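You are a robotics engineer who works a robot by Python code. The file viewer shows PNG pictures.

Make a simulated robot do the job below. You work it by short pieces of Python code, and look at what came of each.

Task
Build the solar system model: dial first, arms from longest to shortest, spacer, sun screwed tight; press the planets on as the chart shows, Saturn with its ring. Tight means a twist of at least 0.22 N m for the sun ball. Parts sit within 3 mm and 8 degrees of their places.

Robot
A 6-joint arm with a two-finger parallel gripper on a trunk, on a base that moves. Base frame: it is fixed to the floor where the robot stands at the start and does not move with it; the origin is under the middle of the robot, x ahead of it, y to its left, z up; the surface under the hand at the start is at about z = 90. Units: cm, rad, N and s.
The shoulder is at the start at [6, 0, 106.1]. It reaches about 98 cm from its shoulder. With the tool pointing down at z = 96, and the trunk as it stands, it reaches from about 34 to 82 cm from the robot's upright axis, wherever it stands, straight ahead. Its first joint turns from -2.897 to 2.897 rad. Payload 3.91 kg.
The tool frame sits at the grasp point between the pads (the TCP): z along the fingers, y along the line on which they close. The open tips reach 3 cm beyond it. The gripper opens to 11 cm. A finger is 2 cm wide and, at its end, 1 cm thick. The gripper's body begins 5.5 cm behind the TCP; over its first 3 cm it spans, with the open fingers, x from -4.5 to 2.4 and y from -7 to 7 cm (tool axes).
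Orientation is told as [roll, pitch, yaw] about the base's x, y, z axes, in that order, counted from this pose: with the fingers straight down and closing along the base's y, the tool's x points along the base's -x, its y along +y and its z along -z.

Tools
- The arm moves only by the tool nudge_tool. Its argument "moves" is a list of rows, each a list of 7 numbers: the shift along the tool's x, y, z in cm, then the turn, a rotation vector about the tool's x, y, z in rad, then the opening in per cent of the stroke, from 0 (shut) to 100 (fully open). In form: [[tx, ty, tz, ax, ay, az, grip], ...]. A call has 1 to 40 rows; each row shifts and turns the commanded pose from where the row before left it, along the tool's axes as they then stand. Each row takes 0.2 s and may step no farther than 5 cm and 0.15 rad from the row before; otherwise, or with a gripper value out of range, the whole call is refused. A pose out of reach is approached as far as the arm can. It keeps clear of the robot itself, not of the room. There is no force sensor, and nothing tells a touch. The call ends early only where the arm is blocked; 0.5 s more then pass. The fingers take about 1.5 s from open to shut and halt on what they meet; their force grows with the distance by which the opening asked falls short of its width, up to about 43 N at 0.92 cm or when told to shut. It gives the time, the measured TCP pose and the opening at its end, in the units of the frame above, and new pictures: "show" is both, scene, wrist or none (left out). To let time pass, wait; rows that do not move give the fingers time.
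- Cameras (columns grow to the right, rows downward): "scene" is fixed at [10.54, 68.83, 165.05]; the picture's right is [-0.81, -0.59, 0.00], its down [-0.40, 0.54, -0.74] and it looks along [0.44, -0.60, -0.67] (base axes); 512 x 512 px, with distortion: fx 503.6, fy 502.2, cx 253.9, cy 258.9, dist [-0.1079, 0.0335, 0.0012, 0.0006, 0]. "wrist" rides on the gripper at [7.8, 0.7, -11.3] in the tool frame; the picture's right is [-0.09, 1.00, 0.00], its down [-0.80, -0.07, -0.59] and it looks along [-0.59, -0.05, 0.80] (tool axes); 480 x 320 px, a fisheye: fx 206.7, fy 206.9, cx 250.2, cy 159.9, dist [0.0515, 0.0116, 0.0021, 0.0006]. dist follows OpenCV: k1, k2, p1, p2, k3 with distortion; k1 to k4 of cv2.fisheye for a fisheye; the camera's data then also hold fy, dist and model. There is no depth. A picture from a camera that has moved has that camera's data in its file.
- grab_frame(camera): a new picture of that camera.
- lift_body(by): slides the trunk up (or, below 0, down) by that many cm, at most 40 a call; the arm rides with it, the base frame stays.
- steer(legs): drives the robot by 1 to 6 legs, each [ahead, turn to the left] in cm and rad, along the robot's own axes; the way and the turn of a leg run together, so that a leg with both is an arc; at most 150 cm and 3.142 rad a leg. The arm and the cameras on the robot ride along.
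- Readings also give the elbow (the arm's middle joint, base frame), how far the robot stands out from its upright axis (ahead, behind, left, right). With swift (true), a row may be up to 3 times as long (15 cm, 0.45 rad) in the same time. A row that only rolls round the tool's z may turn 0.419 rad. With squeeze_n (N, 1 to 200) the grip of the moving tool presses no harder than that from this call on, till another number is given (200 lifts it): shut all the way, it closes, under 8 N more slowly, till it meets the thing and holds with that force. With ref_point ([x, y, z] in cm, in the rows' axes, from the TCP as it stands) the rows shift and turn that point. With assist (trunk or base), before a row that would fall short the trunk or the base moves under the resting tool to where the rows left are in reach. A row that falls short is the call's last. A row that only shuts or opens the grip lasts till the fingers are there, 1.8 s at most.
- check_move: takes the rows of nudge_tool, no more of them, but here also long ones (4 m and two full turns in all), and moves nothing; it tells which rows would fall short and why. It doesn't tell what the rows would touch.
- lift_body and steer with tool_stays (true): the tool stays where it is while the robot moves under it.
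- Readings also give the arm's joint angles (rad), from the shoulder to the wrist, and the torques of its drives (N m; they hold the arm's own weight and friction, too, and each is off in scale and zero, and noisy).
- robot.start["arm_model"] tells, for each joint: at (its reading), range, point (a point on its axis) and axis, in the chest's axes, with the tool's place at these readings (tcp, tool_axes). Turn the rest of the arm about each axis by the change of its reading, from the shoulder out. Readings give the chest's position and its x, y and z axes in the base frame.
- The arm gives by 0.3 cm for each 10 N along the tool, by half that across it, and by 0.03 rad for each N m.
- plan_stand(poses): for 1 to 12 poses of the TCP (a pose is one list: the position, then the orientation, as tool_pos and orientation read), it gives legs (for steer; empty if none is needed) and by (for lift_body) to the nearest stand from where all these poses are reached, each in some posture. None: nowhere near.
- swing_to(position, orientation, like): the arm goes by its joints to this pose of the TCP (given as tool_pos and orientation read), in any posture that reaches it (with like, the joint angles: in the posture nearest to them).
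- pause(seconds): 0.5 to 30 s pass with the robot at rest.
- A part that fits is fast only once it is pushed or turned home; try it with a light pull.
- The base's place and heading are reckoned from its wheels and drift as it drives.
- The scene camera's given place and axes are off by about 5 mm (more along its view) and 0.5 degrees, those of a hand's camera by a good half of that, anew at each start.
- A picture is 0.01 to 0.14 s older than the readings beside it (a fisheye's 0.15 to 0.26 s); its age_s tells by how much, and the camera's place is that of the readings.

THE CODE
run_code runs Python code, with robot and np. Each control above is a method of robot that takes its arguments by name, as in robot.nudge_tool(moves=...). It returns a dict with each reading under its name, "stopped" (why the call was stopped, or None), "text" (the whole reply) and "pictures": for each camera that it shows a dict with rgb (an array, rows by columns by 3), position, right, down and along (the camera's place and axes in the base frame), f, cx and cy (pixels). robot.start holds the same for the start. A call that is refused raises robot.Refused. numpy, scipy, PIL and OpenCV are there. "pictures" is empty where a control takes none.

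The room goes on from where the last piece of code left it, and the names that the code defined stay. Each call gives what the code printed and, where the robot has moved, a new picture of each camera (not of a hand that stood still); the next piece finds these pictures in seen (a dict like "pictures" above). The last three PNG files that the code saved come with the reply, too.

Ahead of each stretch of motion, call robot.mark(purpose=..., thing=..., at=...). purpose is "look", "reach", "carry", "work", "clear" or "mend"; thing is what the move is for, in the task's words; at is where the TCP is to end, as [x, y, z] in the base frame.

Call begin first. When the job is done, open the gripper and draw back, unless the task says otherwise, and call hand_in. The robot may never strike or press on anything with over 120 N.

Request:
begin()

```text
The code runs in /workdir/runs/start0.
clock: 0.0
tool_pos: [43.22, -23.35, 115.17]
orientation: [0.0, 0.0, -0.001]
width: 10.99
joint angles: [0.562, 0.106, 0.0, 1.833, 0.0, 1.203, -0.562]
joint torques: [0.04, -12.38, 0.24, -8.07, 0.03, 0.13, 0.01]
elbow: [12.57, -4.17, 145.47]
trunk travel left (down, up): [-48.6, 12.4]
robot x, y, heading: [0.22, 0.05, -0.002]
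stands out: [48.5, 26.0, 26.3, 30.4]
chest position: [0.05, -0.07, 106.1]
chest axes: [[1.0, 0.0, -0.0001], [0.0, 1.0, 0.0], [0.0001, 0.0, 1.0]]
at 0 s; pictures: scene, wrist
```

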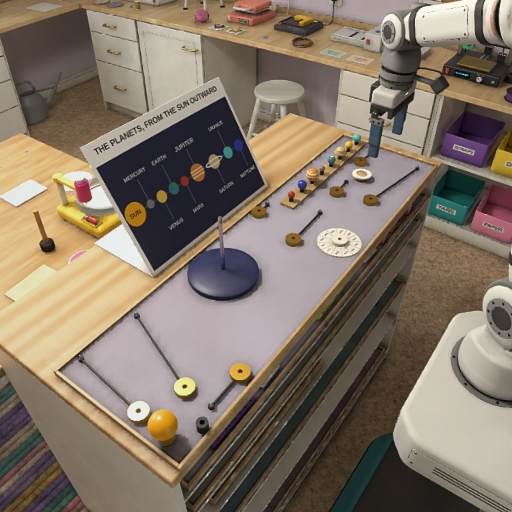

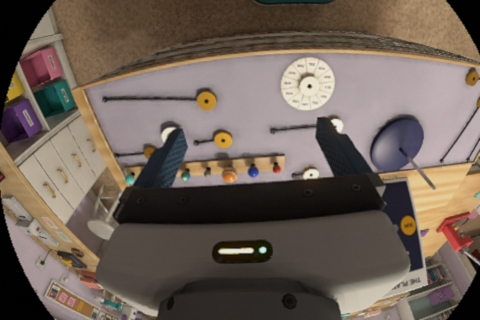

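```python
import cv2, json
from PIL import Image
print(robot.start.keys())
for k,v in robot.start.items():
    if k not in('pictures','text'): print(k, v)
for k,p in robot.start['pictures'].items():
    print(k,{a:(b if a!='rgb' else b.shape) for a,b in p.items()})
def crop(img,x0,y0,x1,y1,s,name):
    c=img[y0:y1,x0:x1]
    c=cv2.resize(c,None,fx=s,fy=s,interpolation=cv2.INTER_CUBIC)
    Image.fromarray(c).save(name)
S0=robot.start['pictures']['scene']; W0=robot.start['pictures']['wrist']
crop(S0['rgb'],240,110,440,270,6,'a.png')
crop(S0['rgb'],50,230,290,470,5,'b.png')
crop(S0['rgb'],80,70,280,280,5,'c.png')
```

```text
dict_keys(['stopped', 'text', 'clock', 'tool_pos', 'orientation', 'width', 'joint angles', 'joint torques', 'elbow', 'trunk travel left (down, up)', 'robot x, y, heading', 'stands out', 'chest position', 'chest axes', 'pictures', 'arm_model'])
stopped None
clock 0.0
tool_pos [43.22, -23.35, 115.17]
orientation [0.0, 0.0, -0.001]
width 10.99
joint angles [0.562, 0.106, 0.0, 1.833, 0.0, 1.203, -0.562]
joint torques [0.04, -12.38, 0.24, -8.07, 0.03, 0.13, 0.01]
elbow [12.57, -4.17, 145.47]
trunk travel left (down, up) [-48.6, 12.4]
robot x, y, heading [0.22, 0.05, -0.002]
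stands out [48.5, 26.0, 26.3, 30.4]
chest position [0.05, -0.07, 106.1]
chest axes [[1.0, 0.0, -0.0001], [0.0, 1.0, 0.0], [0.0001, 0.0, 1.0]]
arm_model {'at': [0.56182, 0.10681, 0.0, 1.83207, -0.00017, 1.20271, -0.56182], 'range': [[-2.86234, 2.86234], [-1.46608, 2.05949], [0.0, 0.0], [0.03491, 2.56563], [-2.86234, 2.86234], [-2.00713, 2.00713], [-3.00197, 3.00197]], 'point': [[5.99, 0.0, -15.98], [5.99, 0.0, 0.02], [7.08, -0.68, 11.95], [12.78, -4.28, 39.38], [23.28, -10.89, 38.65], [43.15, -23.39, 29.6], [43.15, -23.39, 22.6]], 'axis': [[0.0001, 0.0, -1.0], [0.5328, 0.8463, 0.0], [0.0, 0.0, 0.0], [0.5328, 0.8463, 0.0], [0.7896, -0.4971, -0.3599], [0.5327, 0.8463, 0.0], [0.0, -0.0001, -1.0]], 'slides': [False, False, False, False, False, False, False], 'tcp': [43.15, -23.39, 9.1], 'tool_axes': [[-1.0, 0.0, 0.0], [0.0, 1.0, -0.0001], [0.0, -0.0001, -1.0]]}
scene {'position': array([ 10.54,  68.83, 165.05]), 'right': array([-0.8055, -0.5926,  0.    ]), 'down': array([-0.3974,  0.5401, -0.7418]), 'along': array([ 0.4396, -0.5975, -0.6706]), 'f': 503.6, 'cx': 253.9, 'cy': 258.9, 'fy': 502.2, 'dist': array([-0.1079,  0.0335,  0.0012,  0.0006,  0.    ]), 'model': 'radial', 'age_s': 0.117, 'rgb': (512, 512, 3)}
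wrist {'position': array([ 35.46, -22.61, 126.61]), 'right': array([8.93e-02, 9.96e-01, 2.00e-04]), 'down': array([ 0.8008, -0.0719,  0.5947]), 'along': array([ 0.5923, -0.053 , -0.804 ]), 'f': 206.7, 'cx': 250.2, 'cy': 159.9, 'fy': 206.9, 'dist': array([0.0515, 0.0116, 0.0021, 0.0006]), 'model': 'fisheye', 'age_s': 0.204, 'rgb': (320, 480, 3)}
at 0 s; pictures: a.png, b.png, c.png
```

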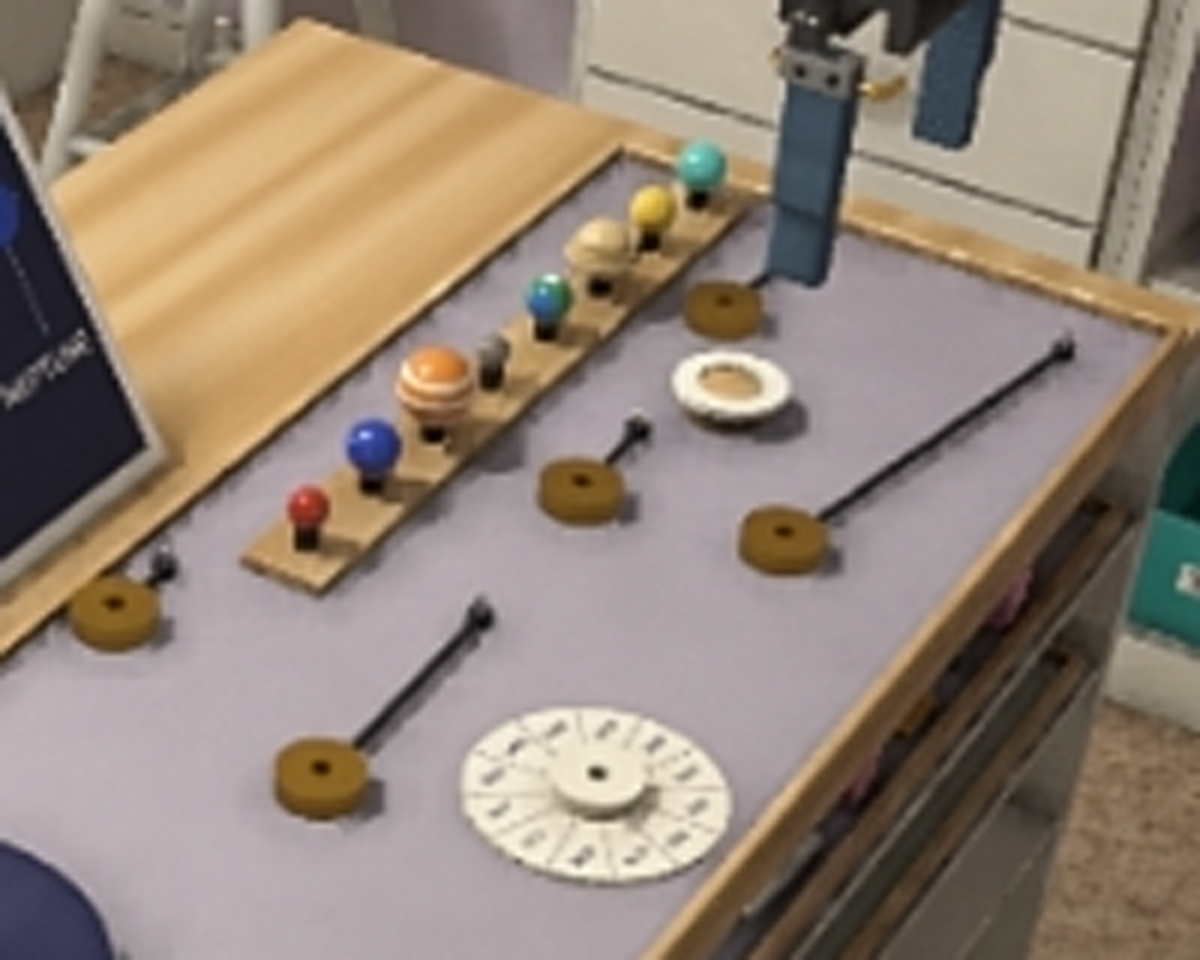

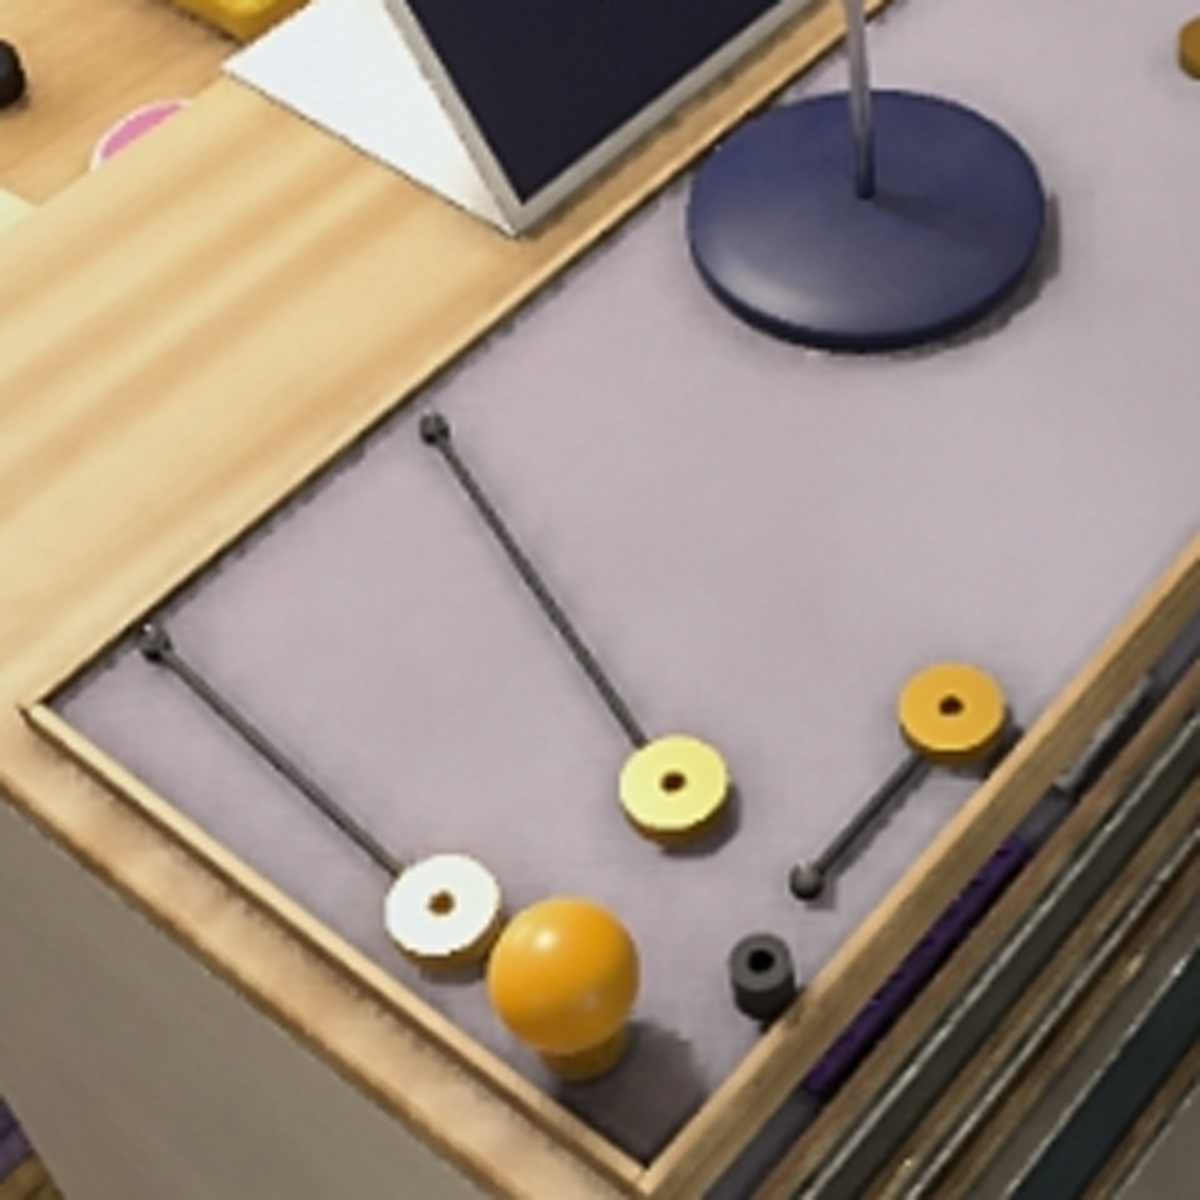

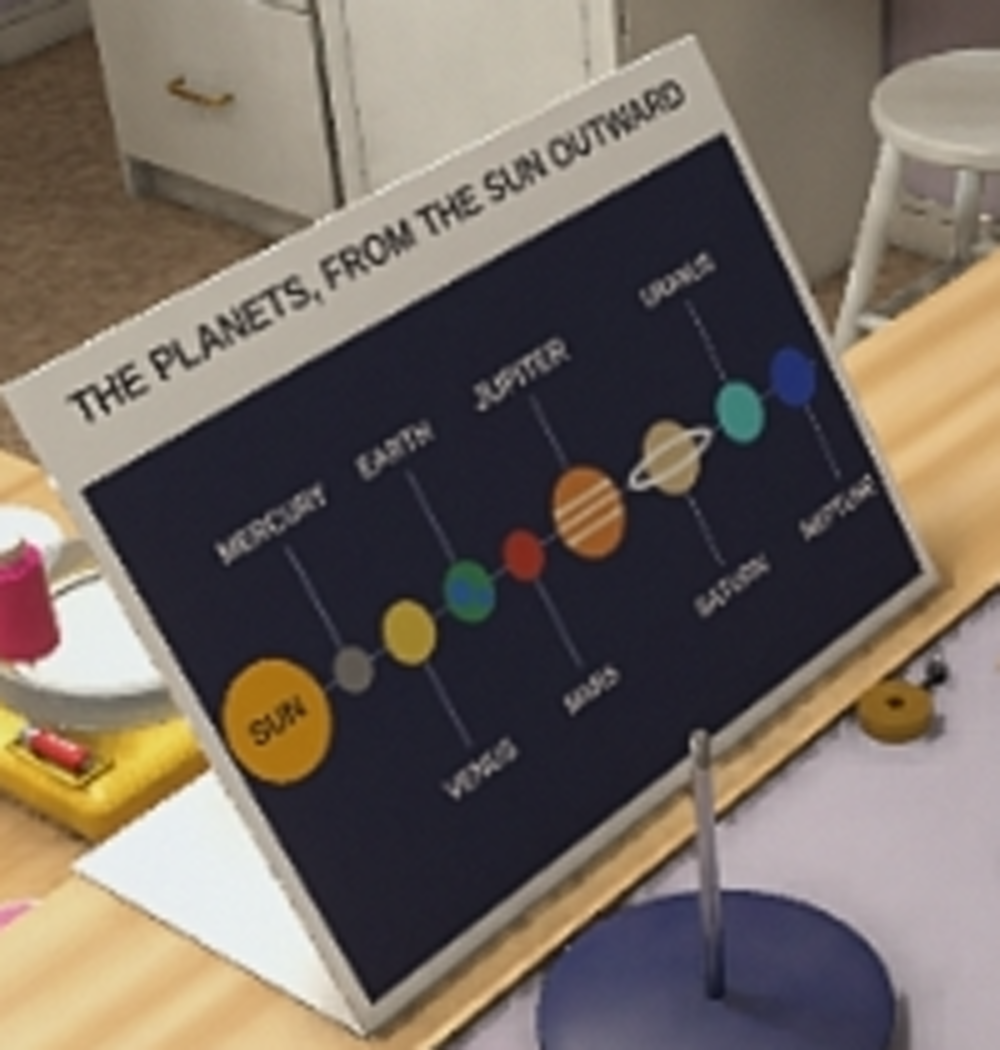

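```python
from scipy.spatial.transform import Rotation as Rot
from scipy.optimize import least_squares
def camR(c): return np.array([c['right'],c['down'],c['along']],float)
def orth(R):
    u,s,vt=np.linalg.svd(R); return u@vt
def proj(c,P):
    P=np.atleast_2d(np.array(P,float)); q=(P-c['position'])@orth(camR(c)).T
    d=c['dist']
    if c['model']=='fisheye':
        r=np.hypot(q[:,0],q[:,1]); th=np.arctan2(r,q[:,2])
        td=th*(1+d[0]*th**2+d[1]*th**4+d[2]*th**6+d[3]*th**8)
        s=td/np.maximum(r,1e-9); x=q[:,0]*s; y=q[:,1]*s
    else:
        a=q[:,0]/q[:,2]; b=q[:,1]/q[:,2]; r2=a*a+b*b
        k=1+d[0]*r2+d[1]*r2**2+d[4]*r2**3
        x=a*k+2*d[2]*a*b+d[3]*(r2+2*a*a); y=b*k+d[2]*(r2+2*b*b)+2*d[3]*a*b
    return np.stack([c['f']*x+c['cx'],c['fy']*y+c['cy']],1)
def ray(c,uv):
    uv=np.atleast_2d(np.array(uv,float)); d=c['dist']
    x=(uv[:,0]-c['cx'])/c['f']; y=(uv[:,1]-c['cy'])/c['fy']
    if c['model']=='fisheye':
        td=np.hypot(x,y); th=td.copy()
        for i in range(30):
            f=th*(1+d[0]*th**2+d[1]*th**4+d[2]*th**6+d[3]*th**8)-td
            g=1+3*d[0]*th**2+5*d[1]*th**4+7*d[2]*th**6+9*d[3]*th**8
            th-=f/g
        s=np.sin(th)/np.maximum(td,1e-9); q=np.stack([x*s,y*s,np.cos(th)],1)
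    else:
        a=x.copy(); b=y.copy()
        for i in range(30):
            r2=a*a+b*b; k=1+d[0]*r2+d[1]*r2**2+d[4]*r2**3
            a=(x-(2*d[2]*a*b+d[3]*(r2+2*a*a)))/k; b=(y-(d[2]*(r2+2*b*b)+2*d[3]*a*b))/k
        q=np.stack([a,b,np.ones_like(a)],1); q/=np.linalg.norm(q,axis=1)[:,None]
    return q@orth(camR(c))
def onz(c,uv,z):
    r=ray(c,uv); t=(z-c['position'][2])/r[:,2]
    return c['position']+r*t[:,None]
def tri(obs):
    A=np.zeros((3,3)); b=np.zeros(3)
    for c,uv in obs:
        r=ray(c,uv)[0]; M=np.eye(3)-np.outer(r,r); A+=M; b+=M@c['position']
    P=np.linalg.solve(A,b)
    return P,[np.round(proj(c,P)[0]-uv,2) for c,uv in obs]
def avg(cam,n=8):
    ims=[]
    for i in range(n):
        r=robot.grab_frame(camera=cam); c=r['pictures'][cam]; ims.append(c['rgb'].astype(float))
    c=dict(c); c['rgbf']=np.mean(ims,0); c['rgb']=np.clip(c['rgbf']+.5,0,255).astype(np.uint8); c['noise']=np.std(ims,0).mean()
    return c
S0=avg('scene',12); W0=avg('wrist',12)
print(S0['noise'],W0['noise'], W0['position'], W0['along'])
def cropg(c,x0,y0,x1,y1,s,name,pts=None,grid=10):
    img=c['rgb'] if isinstance(c,dict) else c
    x0=max(0,int(x0));y0=max(0,int(y0));x1=min(img.shape[1],int(x1));y1=min(img.shape[0],int(y1))
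    im=cv2.resize(img[y0:y1,x0:x1],None,fx=s,fy=s,interpolation=cv2.INTER_CUBIC).copy()
    if grid:
        for x in range((x0+grid-1)//grid*grid,x1,grid):
            X=int((x-x0+.5)*s); cv2.line(im,(X,0),(X,8),(255,0,0),1); cv2.putText(im,str(x),(X-12,20),0,.35,(255,0,0),1)
        for y in range((y0+grid-1)//grid*grid,y1,grid):
            Y=int((y-y0+.5)*s); cv2.line(im,(0,Y),(8,Y),(255,0,0),1); cv2.putText(im,str(y),(10,Y+4),0,.35,(255,0,0),1)
    if pts is not None:
        for p in np.atleast_2d(pts):
            cv2.circle(im,(int(round((p[0]-x0+.5)*s-.5)),int(round((p[1]-y0+.5)*s-.5))),1,(0,255,0),-1)
    if name: Image.fromarray(im).save(name)
    return im
cropg(W0,80,50,280,200,6,'a.png')
cropg(W0,260,40,480,200,6,'b.png')
cropg(S0,275,125,385,215,11,'c.png')
```

```text
0.7166866558084681 4.331196973828885 [ 35.46 -22.61 126.61] [ 0.5923 -0.053  -0.804 ]
at 0 s; pictures: a.png, b.png, c.png
```

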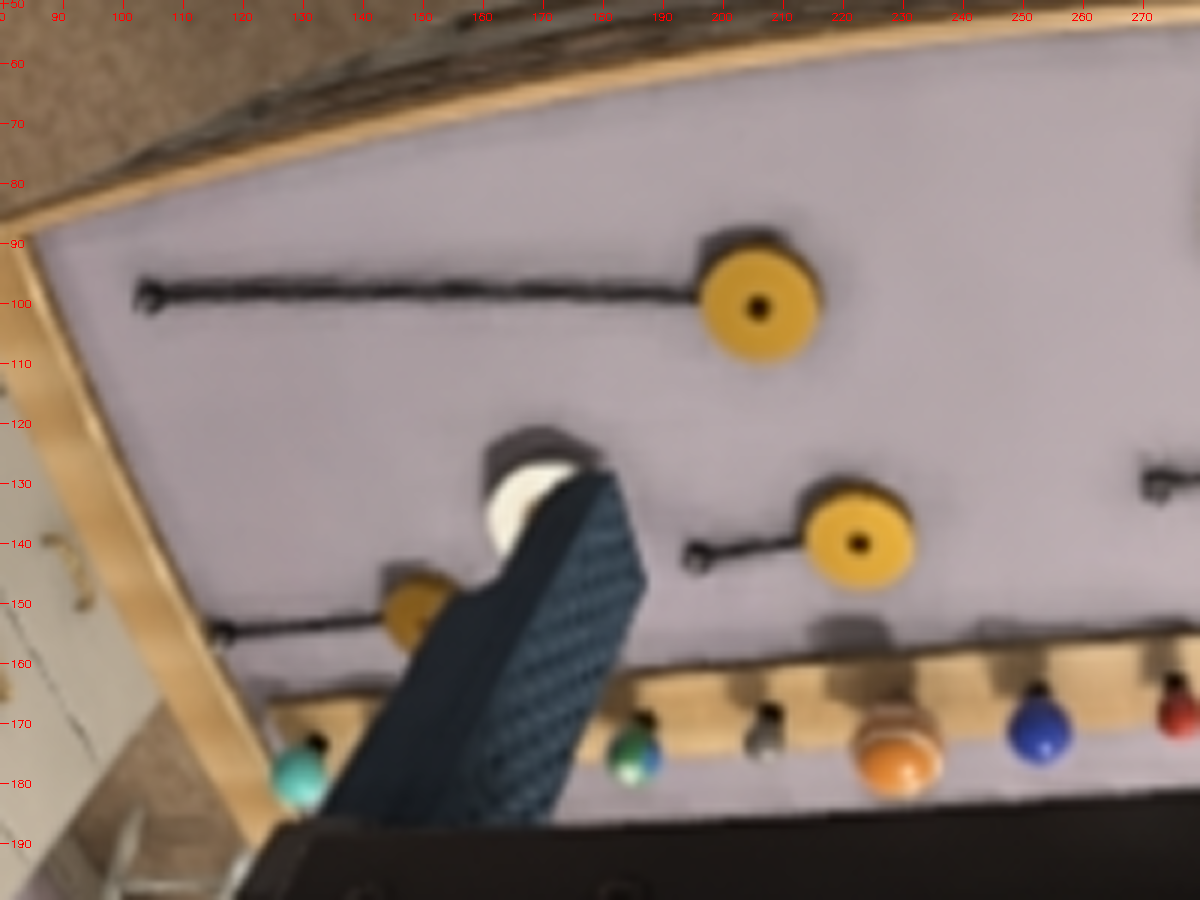

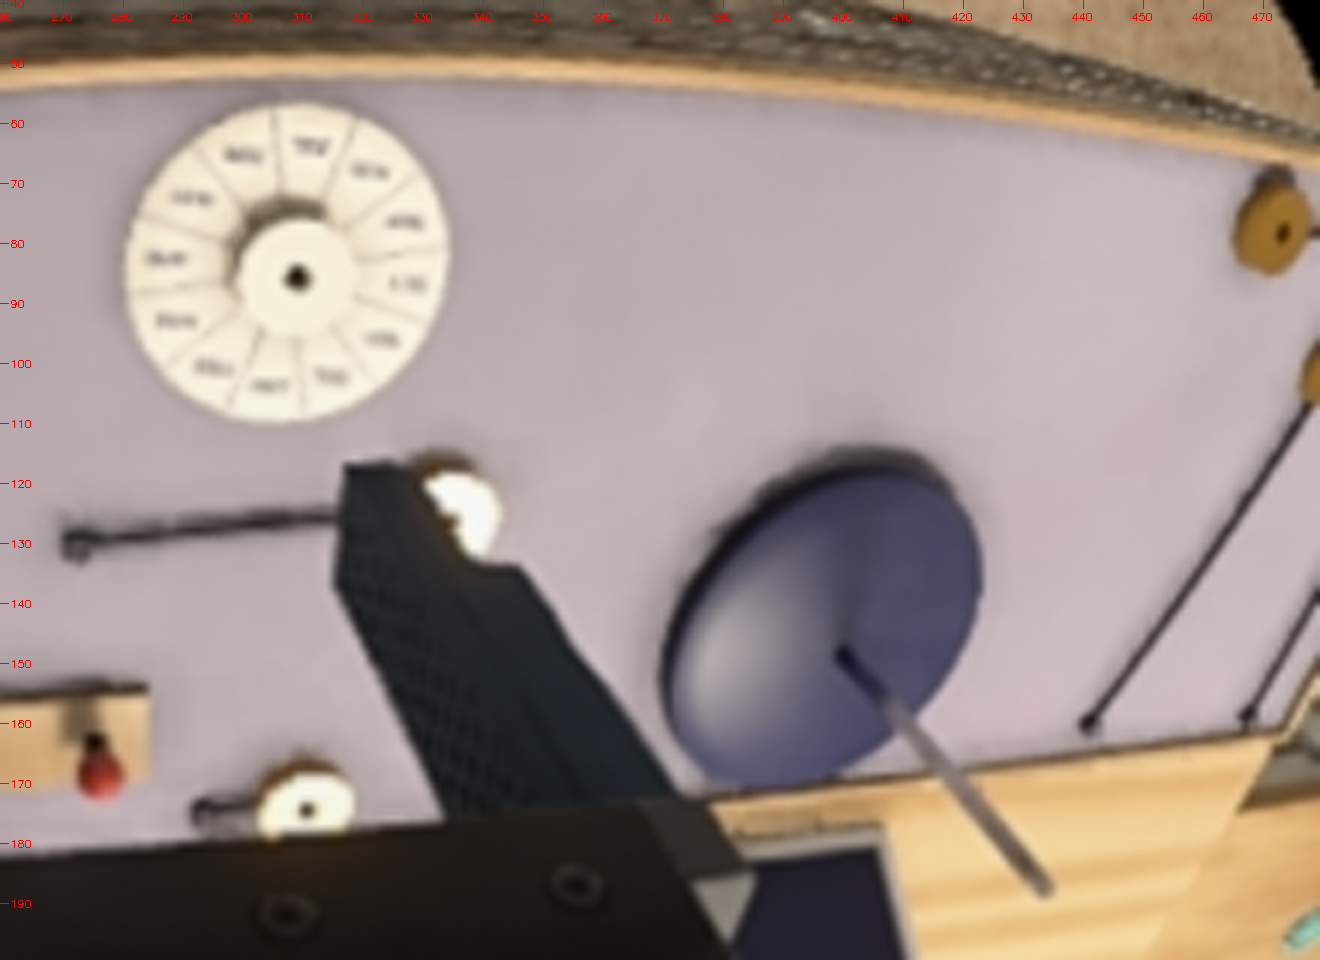

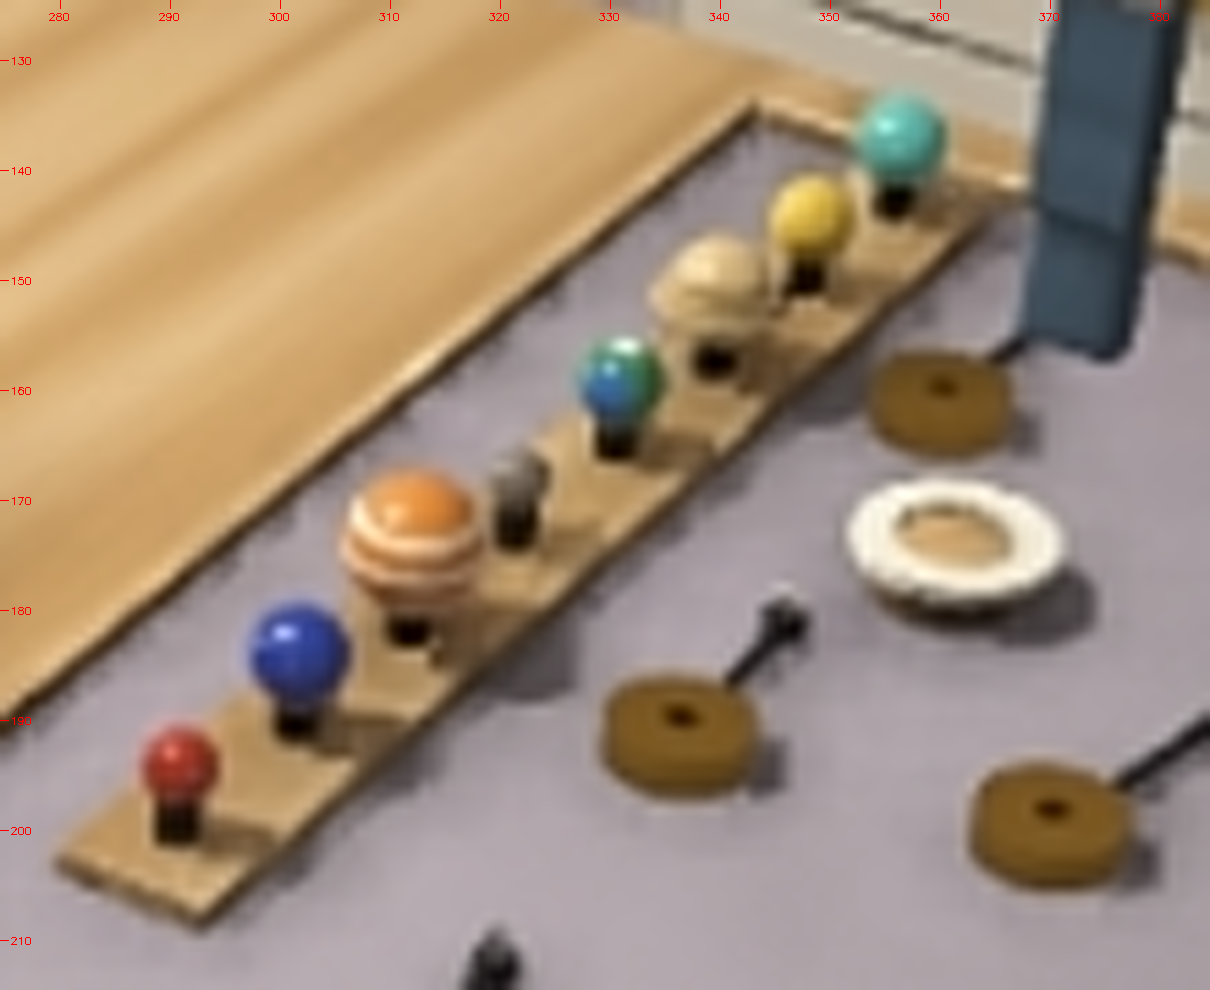

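```python
cropg(S0,180,195,330,305,8,'a.png')
cropg(S0,60,300,260,460,6,'b.png')
cropg(S0,310,155,430,265,10,'c.png')
```

```text
at 0 s; pictures: a.png, b.png, c.png
```

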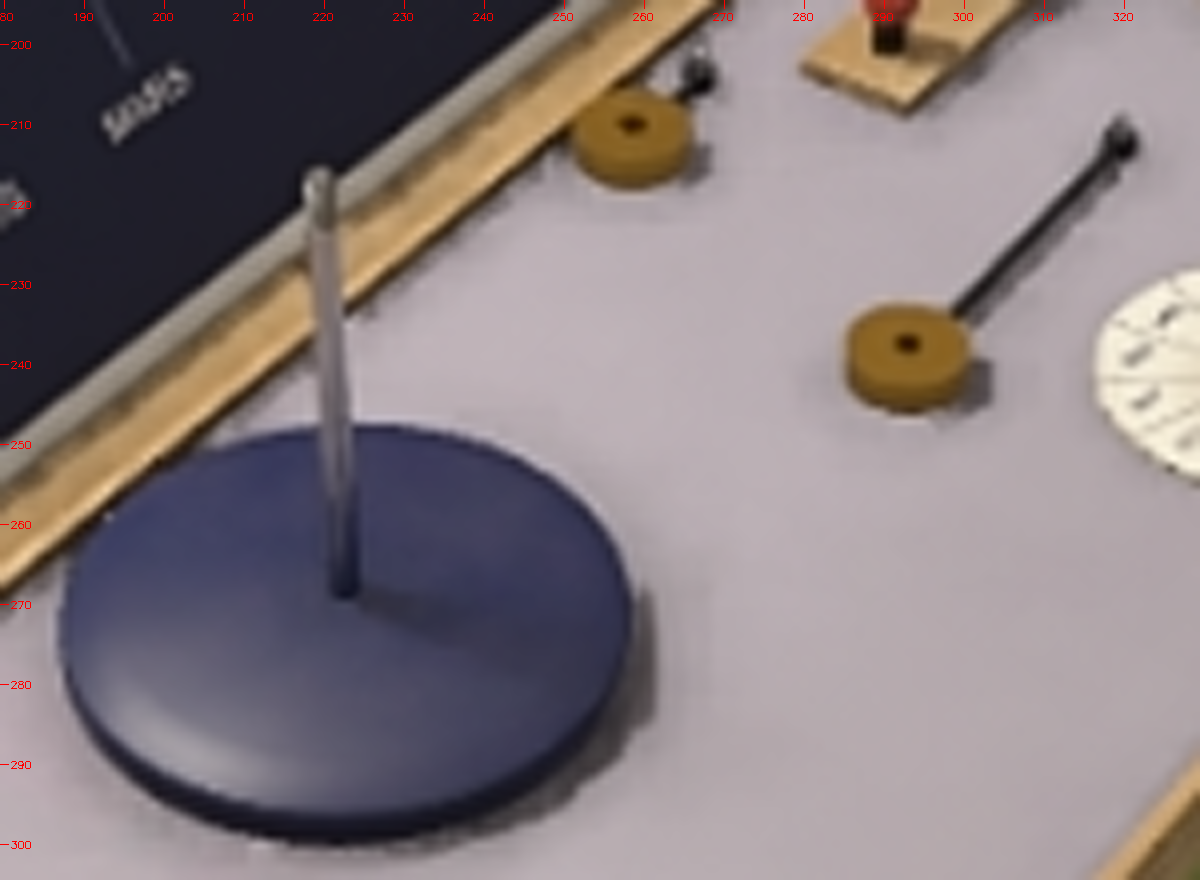

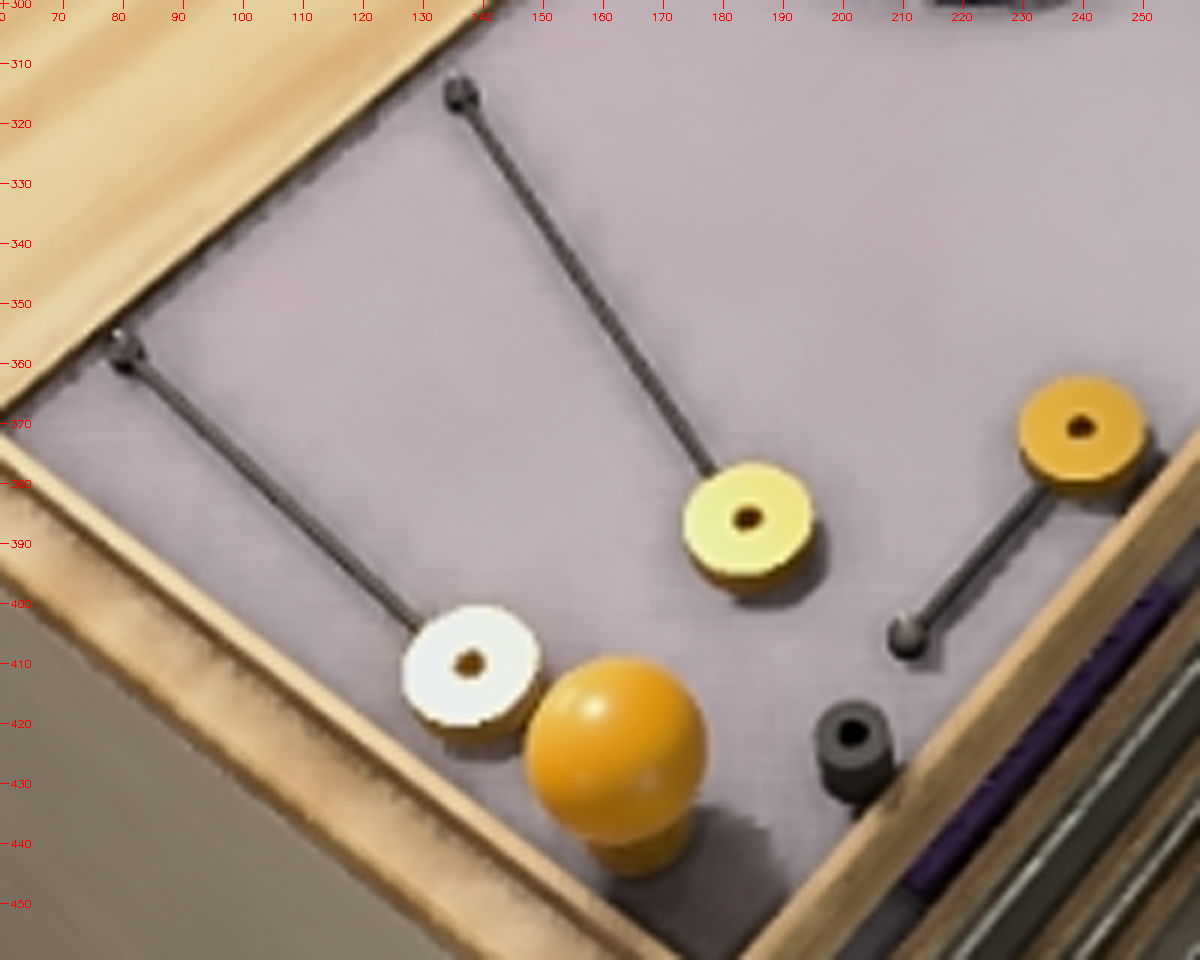

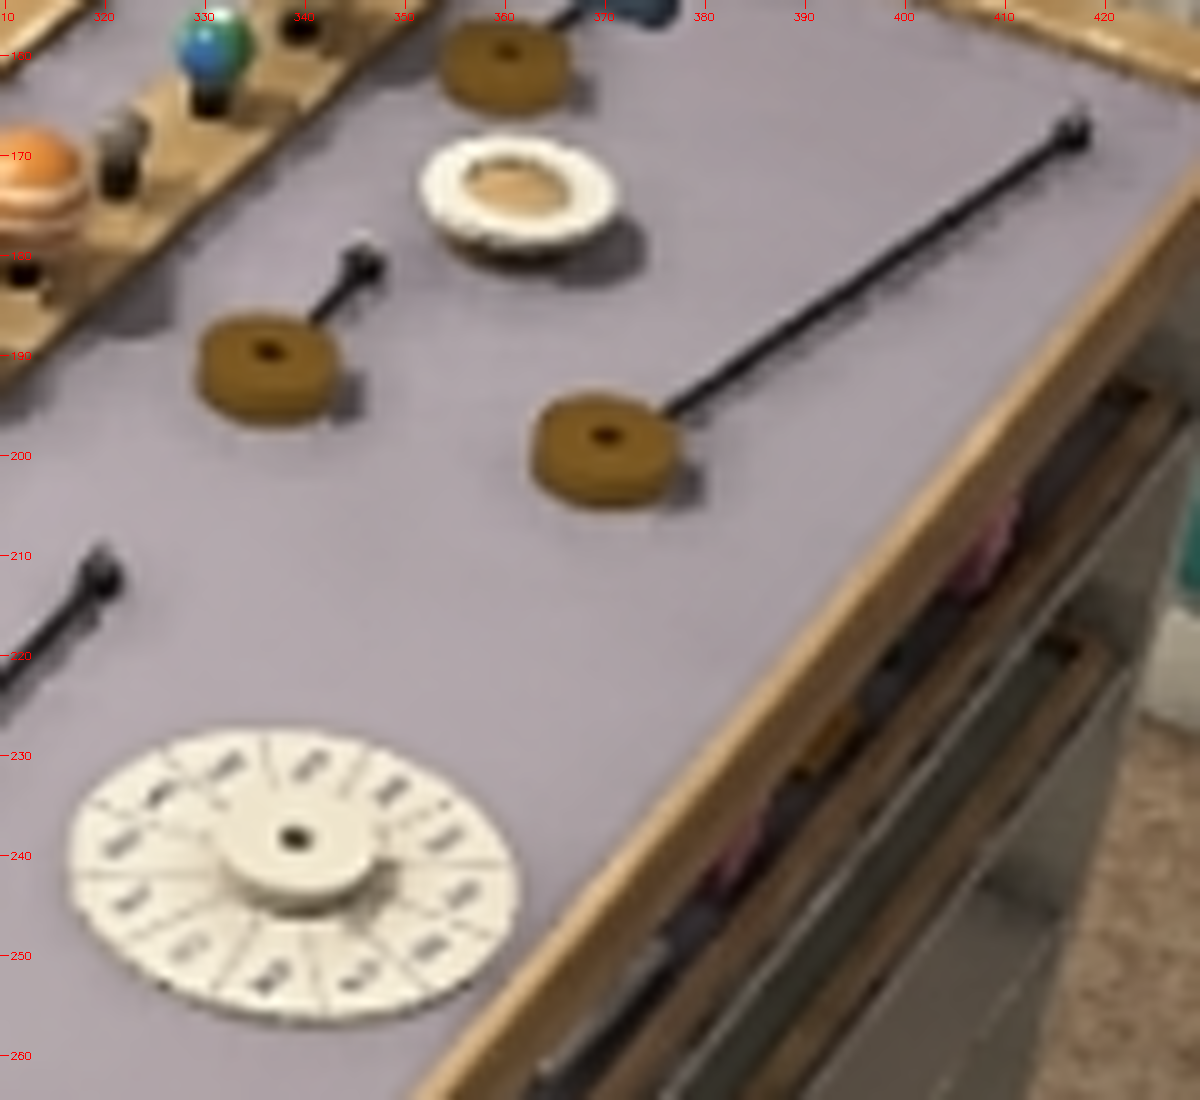

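```python
def blob(c,uv,r=3,dark=True):
    g=c['rgbf'].mean(2) if 'rgbf' in c else c['rgb'].mean(2)
    u,v=uv
    for it in range(5):
        Y,X=np.mgrid[int(v)-r-2:int(v)+r+3,int(u)-r-2:int(u)+r+3]
        m=np.hypot(X-u,Y-v); p=g[Y,X]
        bg=np.median(p[(m>r)&(m<r+1.5)])
        w=np.clip((bg-p) if dark else (p-bg),0,None)*(m<=r+.3); w=np.clip(w-0.2*w.max(),0,None)
        u=(w*X).sum()/w.sum(); v=(w*Y).sum()/w.sum()
    return np.array([u,v])
F={'dial':((339,238.3),(309.2,85.7)),'A':((370.2,198),(206,100.7)),'B':((336.4,189.6),(222.8,140)),'C':((258.6,210),(310.8,174.4)),'D':((239.7,370.6),(473.4,78.3))}
obs0={}
for k,(s,w) in F.items():
    s2=blob(S0,s,2); w2=blob(W0,w,2 if k=='D' else 3)
    obs0[k]=(s2,w2)
    print(k,s2.round(2),w2.round(2),*tri([(S0,s2),(W0,w2)]))
G={'shafttop':((219.5,216.5),(433.6,187.4)),'shaftbot':((222.6,268),(400,148.3)),'Atip':((416.7,167.8),(104.7,98.7)),'Btip':((345.8,181.3),(195.8,142)),'Ctip':((266.8,204),(293.8,175)),'Etip':((319.6,212.5),(272.3,130)),'Ftip':((136.5,315.3),(440.8,159.8)),'Gtip':((80.7,358.3),(467.3,158.7)),
'mars':((291,194),(276.2,168.6)),'nep':((301.8,183.9),(252.8,171.3)),'jup':((312.2,173.7),(229,174.8)),'mer':((321.7,168),(207,173)),'earth':((331,159.2),(185.3,175.3)),'ura':((356.5,137),(129.6,178.8))}
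for k,(s,w) in G.items():
    P,e=tri([(S0,np.array(s)),(W0,np.array(w))]); print(k,P.round(2),e)
```

```text
dial [339.04 238.42] [309.14  85.85] [ 46.48993896 -13.23662605  92.00056455] [array([1.63, 1.03]), array([0.44, 2.47])]
A [370.21 198.18] [205.94 100.85] [ 47.67616978 -31.40668137  92.38120455] [array([1.68, 0.95]), array([0.72, 2.61])]
B [336.42 189.61] [222.67 140.14] [ 56.40330802 -29.87204146  91.9958892 ] [array([1.76, 1.67]), array([0.39, 3.11])]
C [258.61 210.1 ] [310.73 174.65] [ 67.66424075 -11.3564554   91.41922131] [array([1.48, 2.11]), array([0.06, 2.71])]
D [239.56 370.73] [473.39  78.4 ] [43.1771266  28.33489652 91.31484271] [array([1.31, 0.95]), array([0.07, 1.23])]
shafttop [ 61.43  10.32 105.53] [array([1.73, 2.82]), array([0.1 , 3.34])]
shaftbot [61.31 10.37 92.14] [array([1.67, 1.95]), array([0.13, 2.31])]
Atip [ 43.48 -50.74  93.51] [array([1.49, 0.27]), array([1.15, 1.73])]
Btip [ 56.68 -35.64  91.37] [array([1.82, 1.69]), array([0.44, 3.16])]
Ctip [ 67.95 -15.27  90.81] [array([1.54, 2.2 ]), array([0.05, 2.86])]
Etip [ 55.46 -19.97  91.09] [array([1.75, 1.6 ]), array([0.36, 2.92])]
Ftip [67.67 29.7  90.39] [array([1.61, 2.07]), array([0.08, 1.79])]
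Gtip [68.44 43.27 90.31] [array([1.56, 1.98]), array([0.07, 1.47])]
mars [ 63.69 -19.6   93.18] [array([1.63, 2.19]), array([0.1 , 3.21])]
nep [ 63.7  -24.57  93.52] [array([1.57, 2.16]), array([0.08, 3.22])]
jup [ 63.77 -29.62  93.99] [array([1.41, 2.02]), array([0.04, 3.03])]
mer [ 63.64 -34.51  93.25] [array([1.64, 2.27]), array([0.07, 3.44])]
earth [ 63.66 -39.48  93.56] [array([1.59, 2.27]), array([0.03, 3.42])]
ura [ 63.48 -54.02  94.05] [array([1.56, 2.4 ]), array([-0.07,  3.48])]
at 0 s; pictures: none, as the robot has not moved
```

```python
R0=np.diag([-1.,1,-1])
def RR(o): return Rot.from_euler('xyz',o).as_matrix()@R0
def ori(R): return Rot.from_matrix(R@R0).as_euler('xyz')
st=robot.start
Rt=RR(st['orientation']); pt=np.array(st['tool_pos'])
print('mount',Rt.T@(W0['position']-pt), (camR(W0)@Rt).round(4))
pts=[]
for sy in(-1,1):
    for z in (3,2,1,0,-1,-2):
        for sx in (-1,1): pts.append([sx,sy*5.495,z])
    pts.append([1,sy*6.495,3])
uv=proj(W0,pt+np.array(pts)@Rt.T)
cropg(W0,120,110,220,200,10,'a.png',uv); cropg(W0,295,100,395,190,10,'b.png',uv)
for k,u in {'chartBL':(153.5,277),'chartBR':(268,186),'trayFL':(56,371),'trayNL':(180,466),'trayFR':(343,134),'trayNR':(437,165)}.items(): print(k,onz(S0,u,90.5).round(1))
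for k,u in {'Fhub':(184.3,385.8),'Ghub':(137.9,410),'Ehub':(293,237.4),'Hhub':(360.3,159.6),'Dhub':(239.6,370.7)}.items(): print(k,onz(S0,u,91.3).round(1))
print('Dtip',onz(S0,(211,405.5),90.8).round(1),'spacer',onz(S0,(201.6,421.6),92).round(1),'sun',onz(S0,(162.4,424.5),94.5).round(1),'ring',onz(S0,(361.4,173.6),92).round(1))
# chart top corners
for u,y in (((80,147.5),22.5),((218.5,77.5),-11)):
    r=ray(S0,u)[0]; t=(y-S0['position'][1])/r[1]; print((S0['position']+t*r).round(1))
```

```text
mount [  7.76073612   0.73223963 -11.44      ] [[-8.830e-02  9.961e-01 -2.000e-04]
 [-8.009e-01 -7.110e-02 -5.947e-01]
 [-5.924e-01 -5.240e-02  8.040e-01]]
chartBL [[73.2 19.7 90.5]]
chartBR [[ 73.5 -23.   90.5]]
trayFL [[70.3 47.8 90.5]]
trayNL [[40.4 47.4 90.5]]
trayFR [[ 71.5 -60.4  90.5]]
trayNR [[ 41.1 -60.7  90.5]]
Fhub [[49.2 36.5 91.3]]
Ghub [[52.2 44.7 91.3]]
Ehub [[56.  -8.1 91.3]]
Hhub [[ 59.6 -48.6  91.3]]
Dhub [[43.5 28.3 91.3]]
Dtip [[43.3 36.5 90.8]] spacer [[42.  40.2 92. ]] sun [[45.5 45.2 94.5]] ring [[ 55.5 -41.1  92. ]]
[ 84.2  22.5 119.5]
[ 78.7 -11.  122.8]
at 0 s; pictures: a.png, b.png
```

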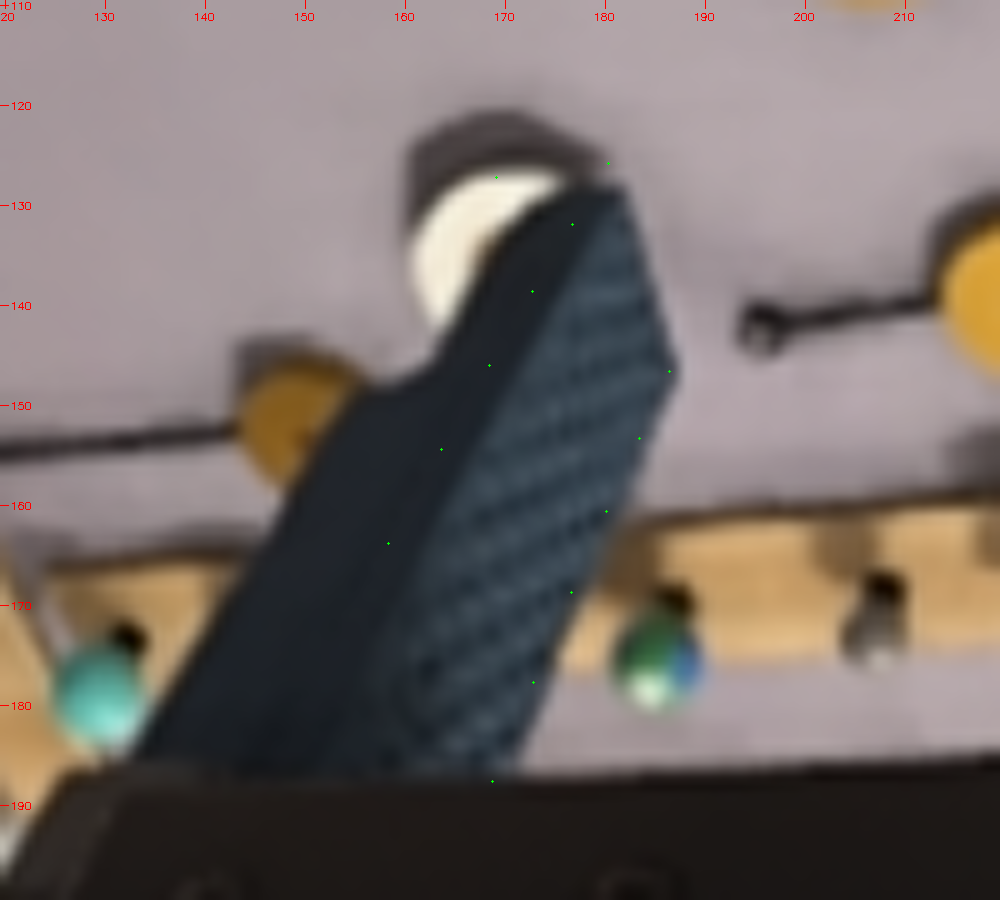

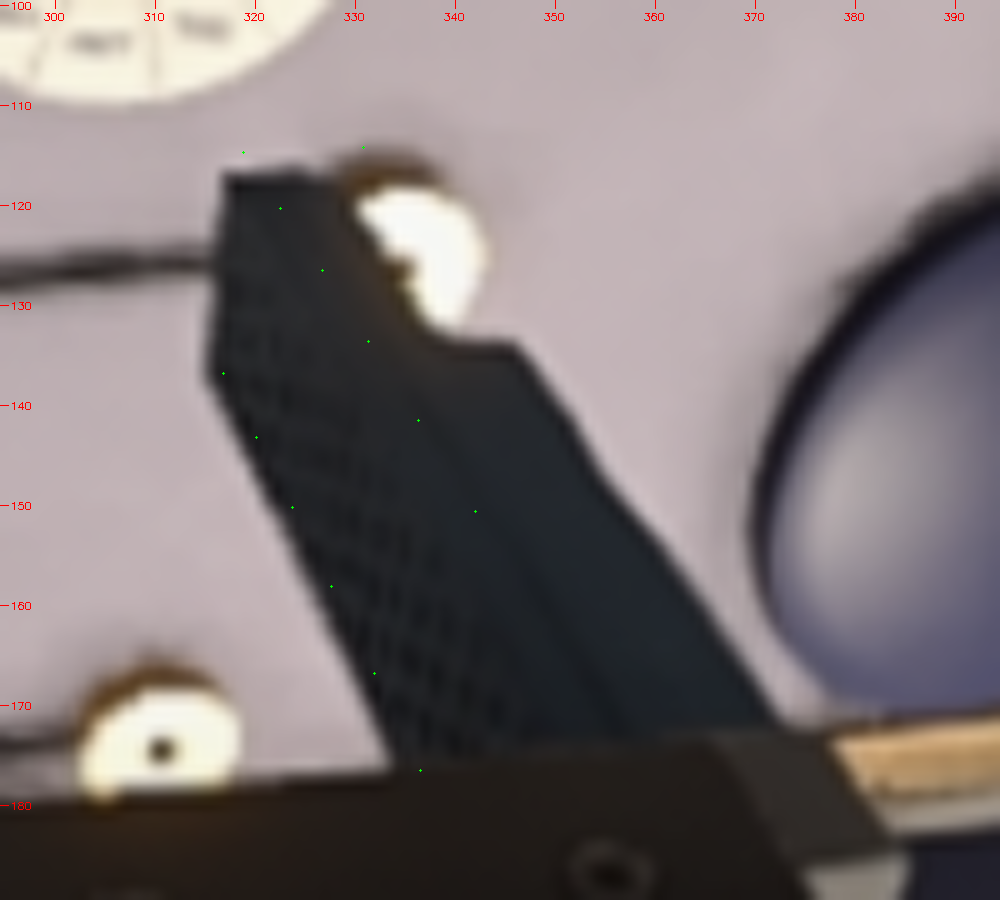

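```python
CMD={'p':np.array([43.2,-23.39,115.2]),'o':np.zeros(3),'g':100.}
LOG=[]
def rows_from(poses,start=None):
    s=start or CMD; p=s['p'].copy(); R=RR(s['o']); rows=[]
    for q in poses:
        R2=RR(q[3:6]); t=R.T@(q[:3]-p); a=Rot.from_matrix(R.T@R2).as_rotvec()
        rows.append([*map(float,t),*map(float,a),float(np.clip(q[6],0,100))]); p=q[:3].copy(); R=R2
    return rows
def path(wps,v=4.2,w=0.14,blend=4.,acc=2.0,start=None,vend=None):
    s=start or CMD
    Q=[np.r_[s['p'],s['o'],s['g']]]+[np.array(x,float) for x in wps]
    def cost(a,b): return max(np.linalg.norm(b[:3]-a[:3])/v,Rot.from_matrix(RR(a[3:6]).T@RR(b[3:6])).magnitude()/w,1e-6)
    D=[Q[0]]
    for i in range(1,len(Q)):
        a,b=Q[i-1],Q[i]
        if i<len(Q)-1:
            c=Q[i+1]; bl=blend[i-1] if np.ndim(blend) else blend
            f1=min(.5,bl/max(np.linalg.norm(b[:3]-a[:3]),1e-6)); f2=min(.5,bl/max(np.linalg.norm(c[:3]-b[:3]),1e-6))
            e=b+(a-b)*f1; x=b+(c-b)*f2; l=D[-1]
            D+=[l+(e-l)*t for t in np.linspace(0,1,21)[1:]]
            D+=[(1-t)**2*e+2*t*(1-t)*b+t*t*x for t in np.linspace(0,1,21)[1:]]
        else:
            l=D[-1]; D+=[l+(b-l)*t for t in np.linspace(0,1,21)[1:]]
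    D=np.array(D); S=np.r_[0,np.cumsum([cost(D[i],D[i+1]) for i in range(len(D)-1)])]; L=S[-1]
    T=L+acc if L>acc else 2*np.sqrt(L*acc)
    n=max(1,int(np.ceil(T))); tt=np.linspace(0,T,n+1)[1:]; ta=min(acc,T/2); vm=L/(T-ta)
    ss=np.where(tt<ta,.5*vm*tt**2/ta,np.where(tt>T-ta,L-.5*vm*(T-tt)**2/ta,vm*(tt-ta/2)))
    return np.array([[np.interp(x,S,D[:,j]) for j in range(7)] for x in ss])
def run(poses,**kw):
    poses=np.array(poses,float)
    for i in range(0,len(poses),40):
        ps=poses[i:i+40]; r=robot.nudge_tool(moves=rows_from(ps),**kw)
        CMD['p']=ps[-1,:3].copy(); CMD['o']=ps[-1,3:6].copy(); CMD['g']=ps[-1,6]
        LOG.append((dict(CMD),{k:x for k,x in r.items() if k!='pictures'}))
        if r['stopped']: print('STOPPED',r['stopped'],r['text']); break
    global LAST; LAST=r
    print('t',r['clock'],'pos',r['tool_pos'],'err',(np.array(r['tool_pos'])-CMD['p']).round(2),'oerr',((np.array(r['orientation'])-CMD['o']+np.pi)%(2*np.pi)-np.pi).round(3),'w',r['width'],'tq',r['joint torques'])
    return r
def check(poses,start=None):
    poses=np.array(poses); k=max(1,int(np.ceil(len(poses)/39))); ps=np.vstack([poses[k-1::k],poses[-1:]])
    print(robot.check_move(moves=rows_from(ps))['text'])
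TH=np.radians(30)
def tcp_for(P,o,h): return np.array(P,float)-RR(o)@np.array(h,float)
def hvec(e,d,th=TH,y=0.): return np.array([e*np.cos(th)-d*np.sin(th),y,e*np.sin(th)+d*np.cos(th)])
def hubpose(xy,zc,yaw,g,e=1.0,th=TH):
    # zc: height of the lowest finger corner
    o=np.array([0,th,yaw]); d=np.sin(abs(th))+3*np.cos(th)
    return np.r_[tcp_for([xy[0],xy[1],zc],o,hvec(e,d,th)),o,g]
Y90=np.pi/2
hov=hubpose((46.4,-13.2),98.5,Y90,55)
print(hov)
check(path([hov]))
check([hov,hubpose((46.4,-13.2),90.5,Y90,55),hubpose((61.3,10.3),108,Y90,55),hubpose((61.3,10.3),92.5,Y90,55),hubpose((61.3,10.3),108,Y90,55),hubpose((59.6,-48.6),100,Y90,55),hubpose((59.6,-48.6),90.3,Y90,55)])
```

```text
[ 46.4        -12.2        101.59807621   0.           0.52359878
   1.57079633  55.        ]
every row is in reach
every row is in reach
at 0 s; pictures: scene, wrist
```

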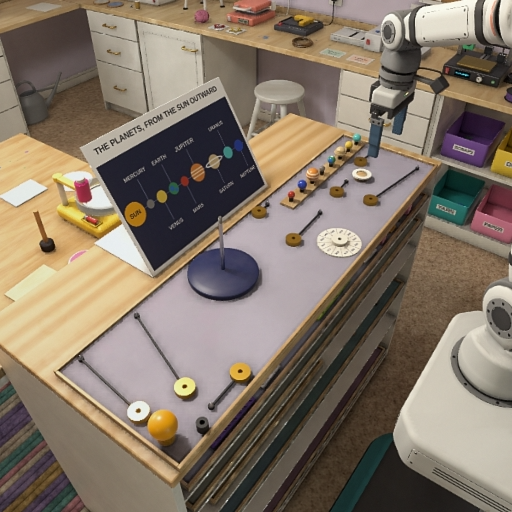

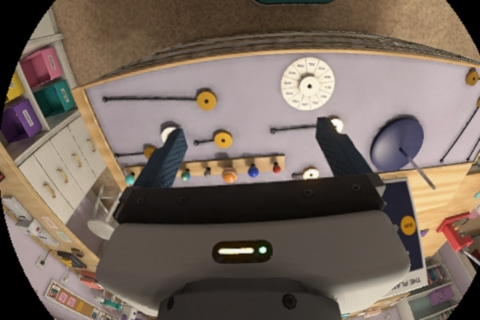

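```python
V={'S0':S0,'W0':W0}
W0['read']=(np.array(st['tool_pos']),np.array(st['orientation'])); W0['cmd']=(CMD['p'].copy(),CMD['o'].copy()); W0['joints']=st['joint angles']
def snap(name,n=8,scene=False):
    c=avg('wrist',n); c['read']=(np.array(LAST['tool_pos']),np.array(LAST['orientation'])); c['cmd']=(CMD['p'].copy(),CMD['o'].copy()); c['joints']=LAST['joint angles']; c['width']=LAST['width']; V[name]=c
    if scene: V['S'+name]=avg('scene',6)
    return c
robot.mark(purpose='reach',thing='dial',at=[46.4,-12.2,93.6])
r=run(path([hov]))
print(r['text'])
W1=snap('W1',10,True)
Rt=RR(W1['read'][1]); print('mount',Rt.T@(W1['position']-W1['read'][0]), (camR(W1)@Rt).round(4))
cropg(W1,0,0,480,200,3,'a.png',grid=20)
```

```text
t 3.3 pos [46.49, -12.34, 101.7] err [ 0.09 -0.14  0.1 ] oerr [-0.002 -0.003 -0.004] w 6.1 tq [-0.62, -12.53, 0.29, -6.4, -0.47, 0.36, 0.04]
clock: 3.3
tool_pos: [46.49, -12.34, 101.7]
orientation: [-0.002, 0.521, 1.567]
width: 6.1
joint angles: [0.049, 0.229, 0.0, 2.175, -0.724, 0.852, -1.098]
joint torques: [-0.62, -12.53, 0.29, -6.4, -0.47, 0.36, 0.04]
elbow: [18.78, -0.47, 144.33]
joints allow a turn about the tool's z of: [4.014, -1.92]
trunk travel left (down, up): [-48.6, 12.4]
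robot x, y, heading: [0.22, 0.05, -0.002]
stands out: [52.2, 26.0, 26.3, 26.3]
chest position: [0.05, -0.08, 106.1]
chest axes: [[1.0, 0.0, -0.0001], [0.0, 1.0, 0.0001], [0.0001, -0.0001, 1.0]]
mount [  7.60043636   0.62372721 -11.33143555] [[-0.087   0.9962  0.0011]
 [-0.8021 -0.0694 -0.5931]
 [-0.5908 -0.0525  0.8051]]
at 3 s; pictures: scene, wrist, a.png
```

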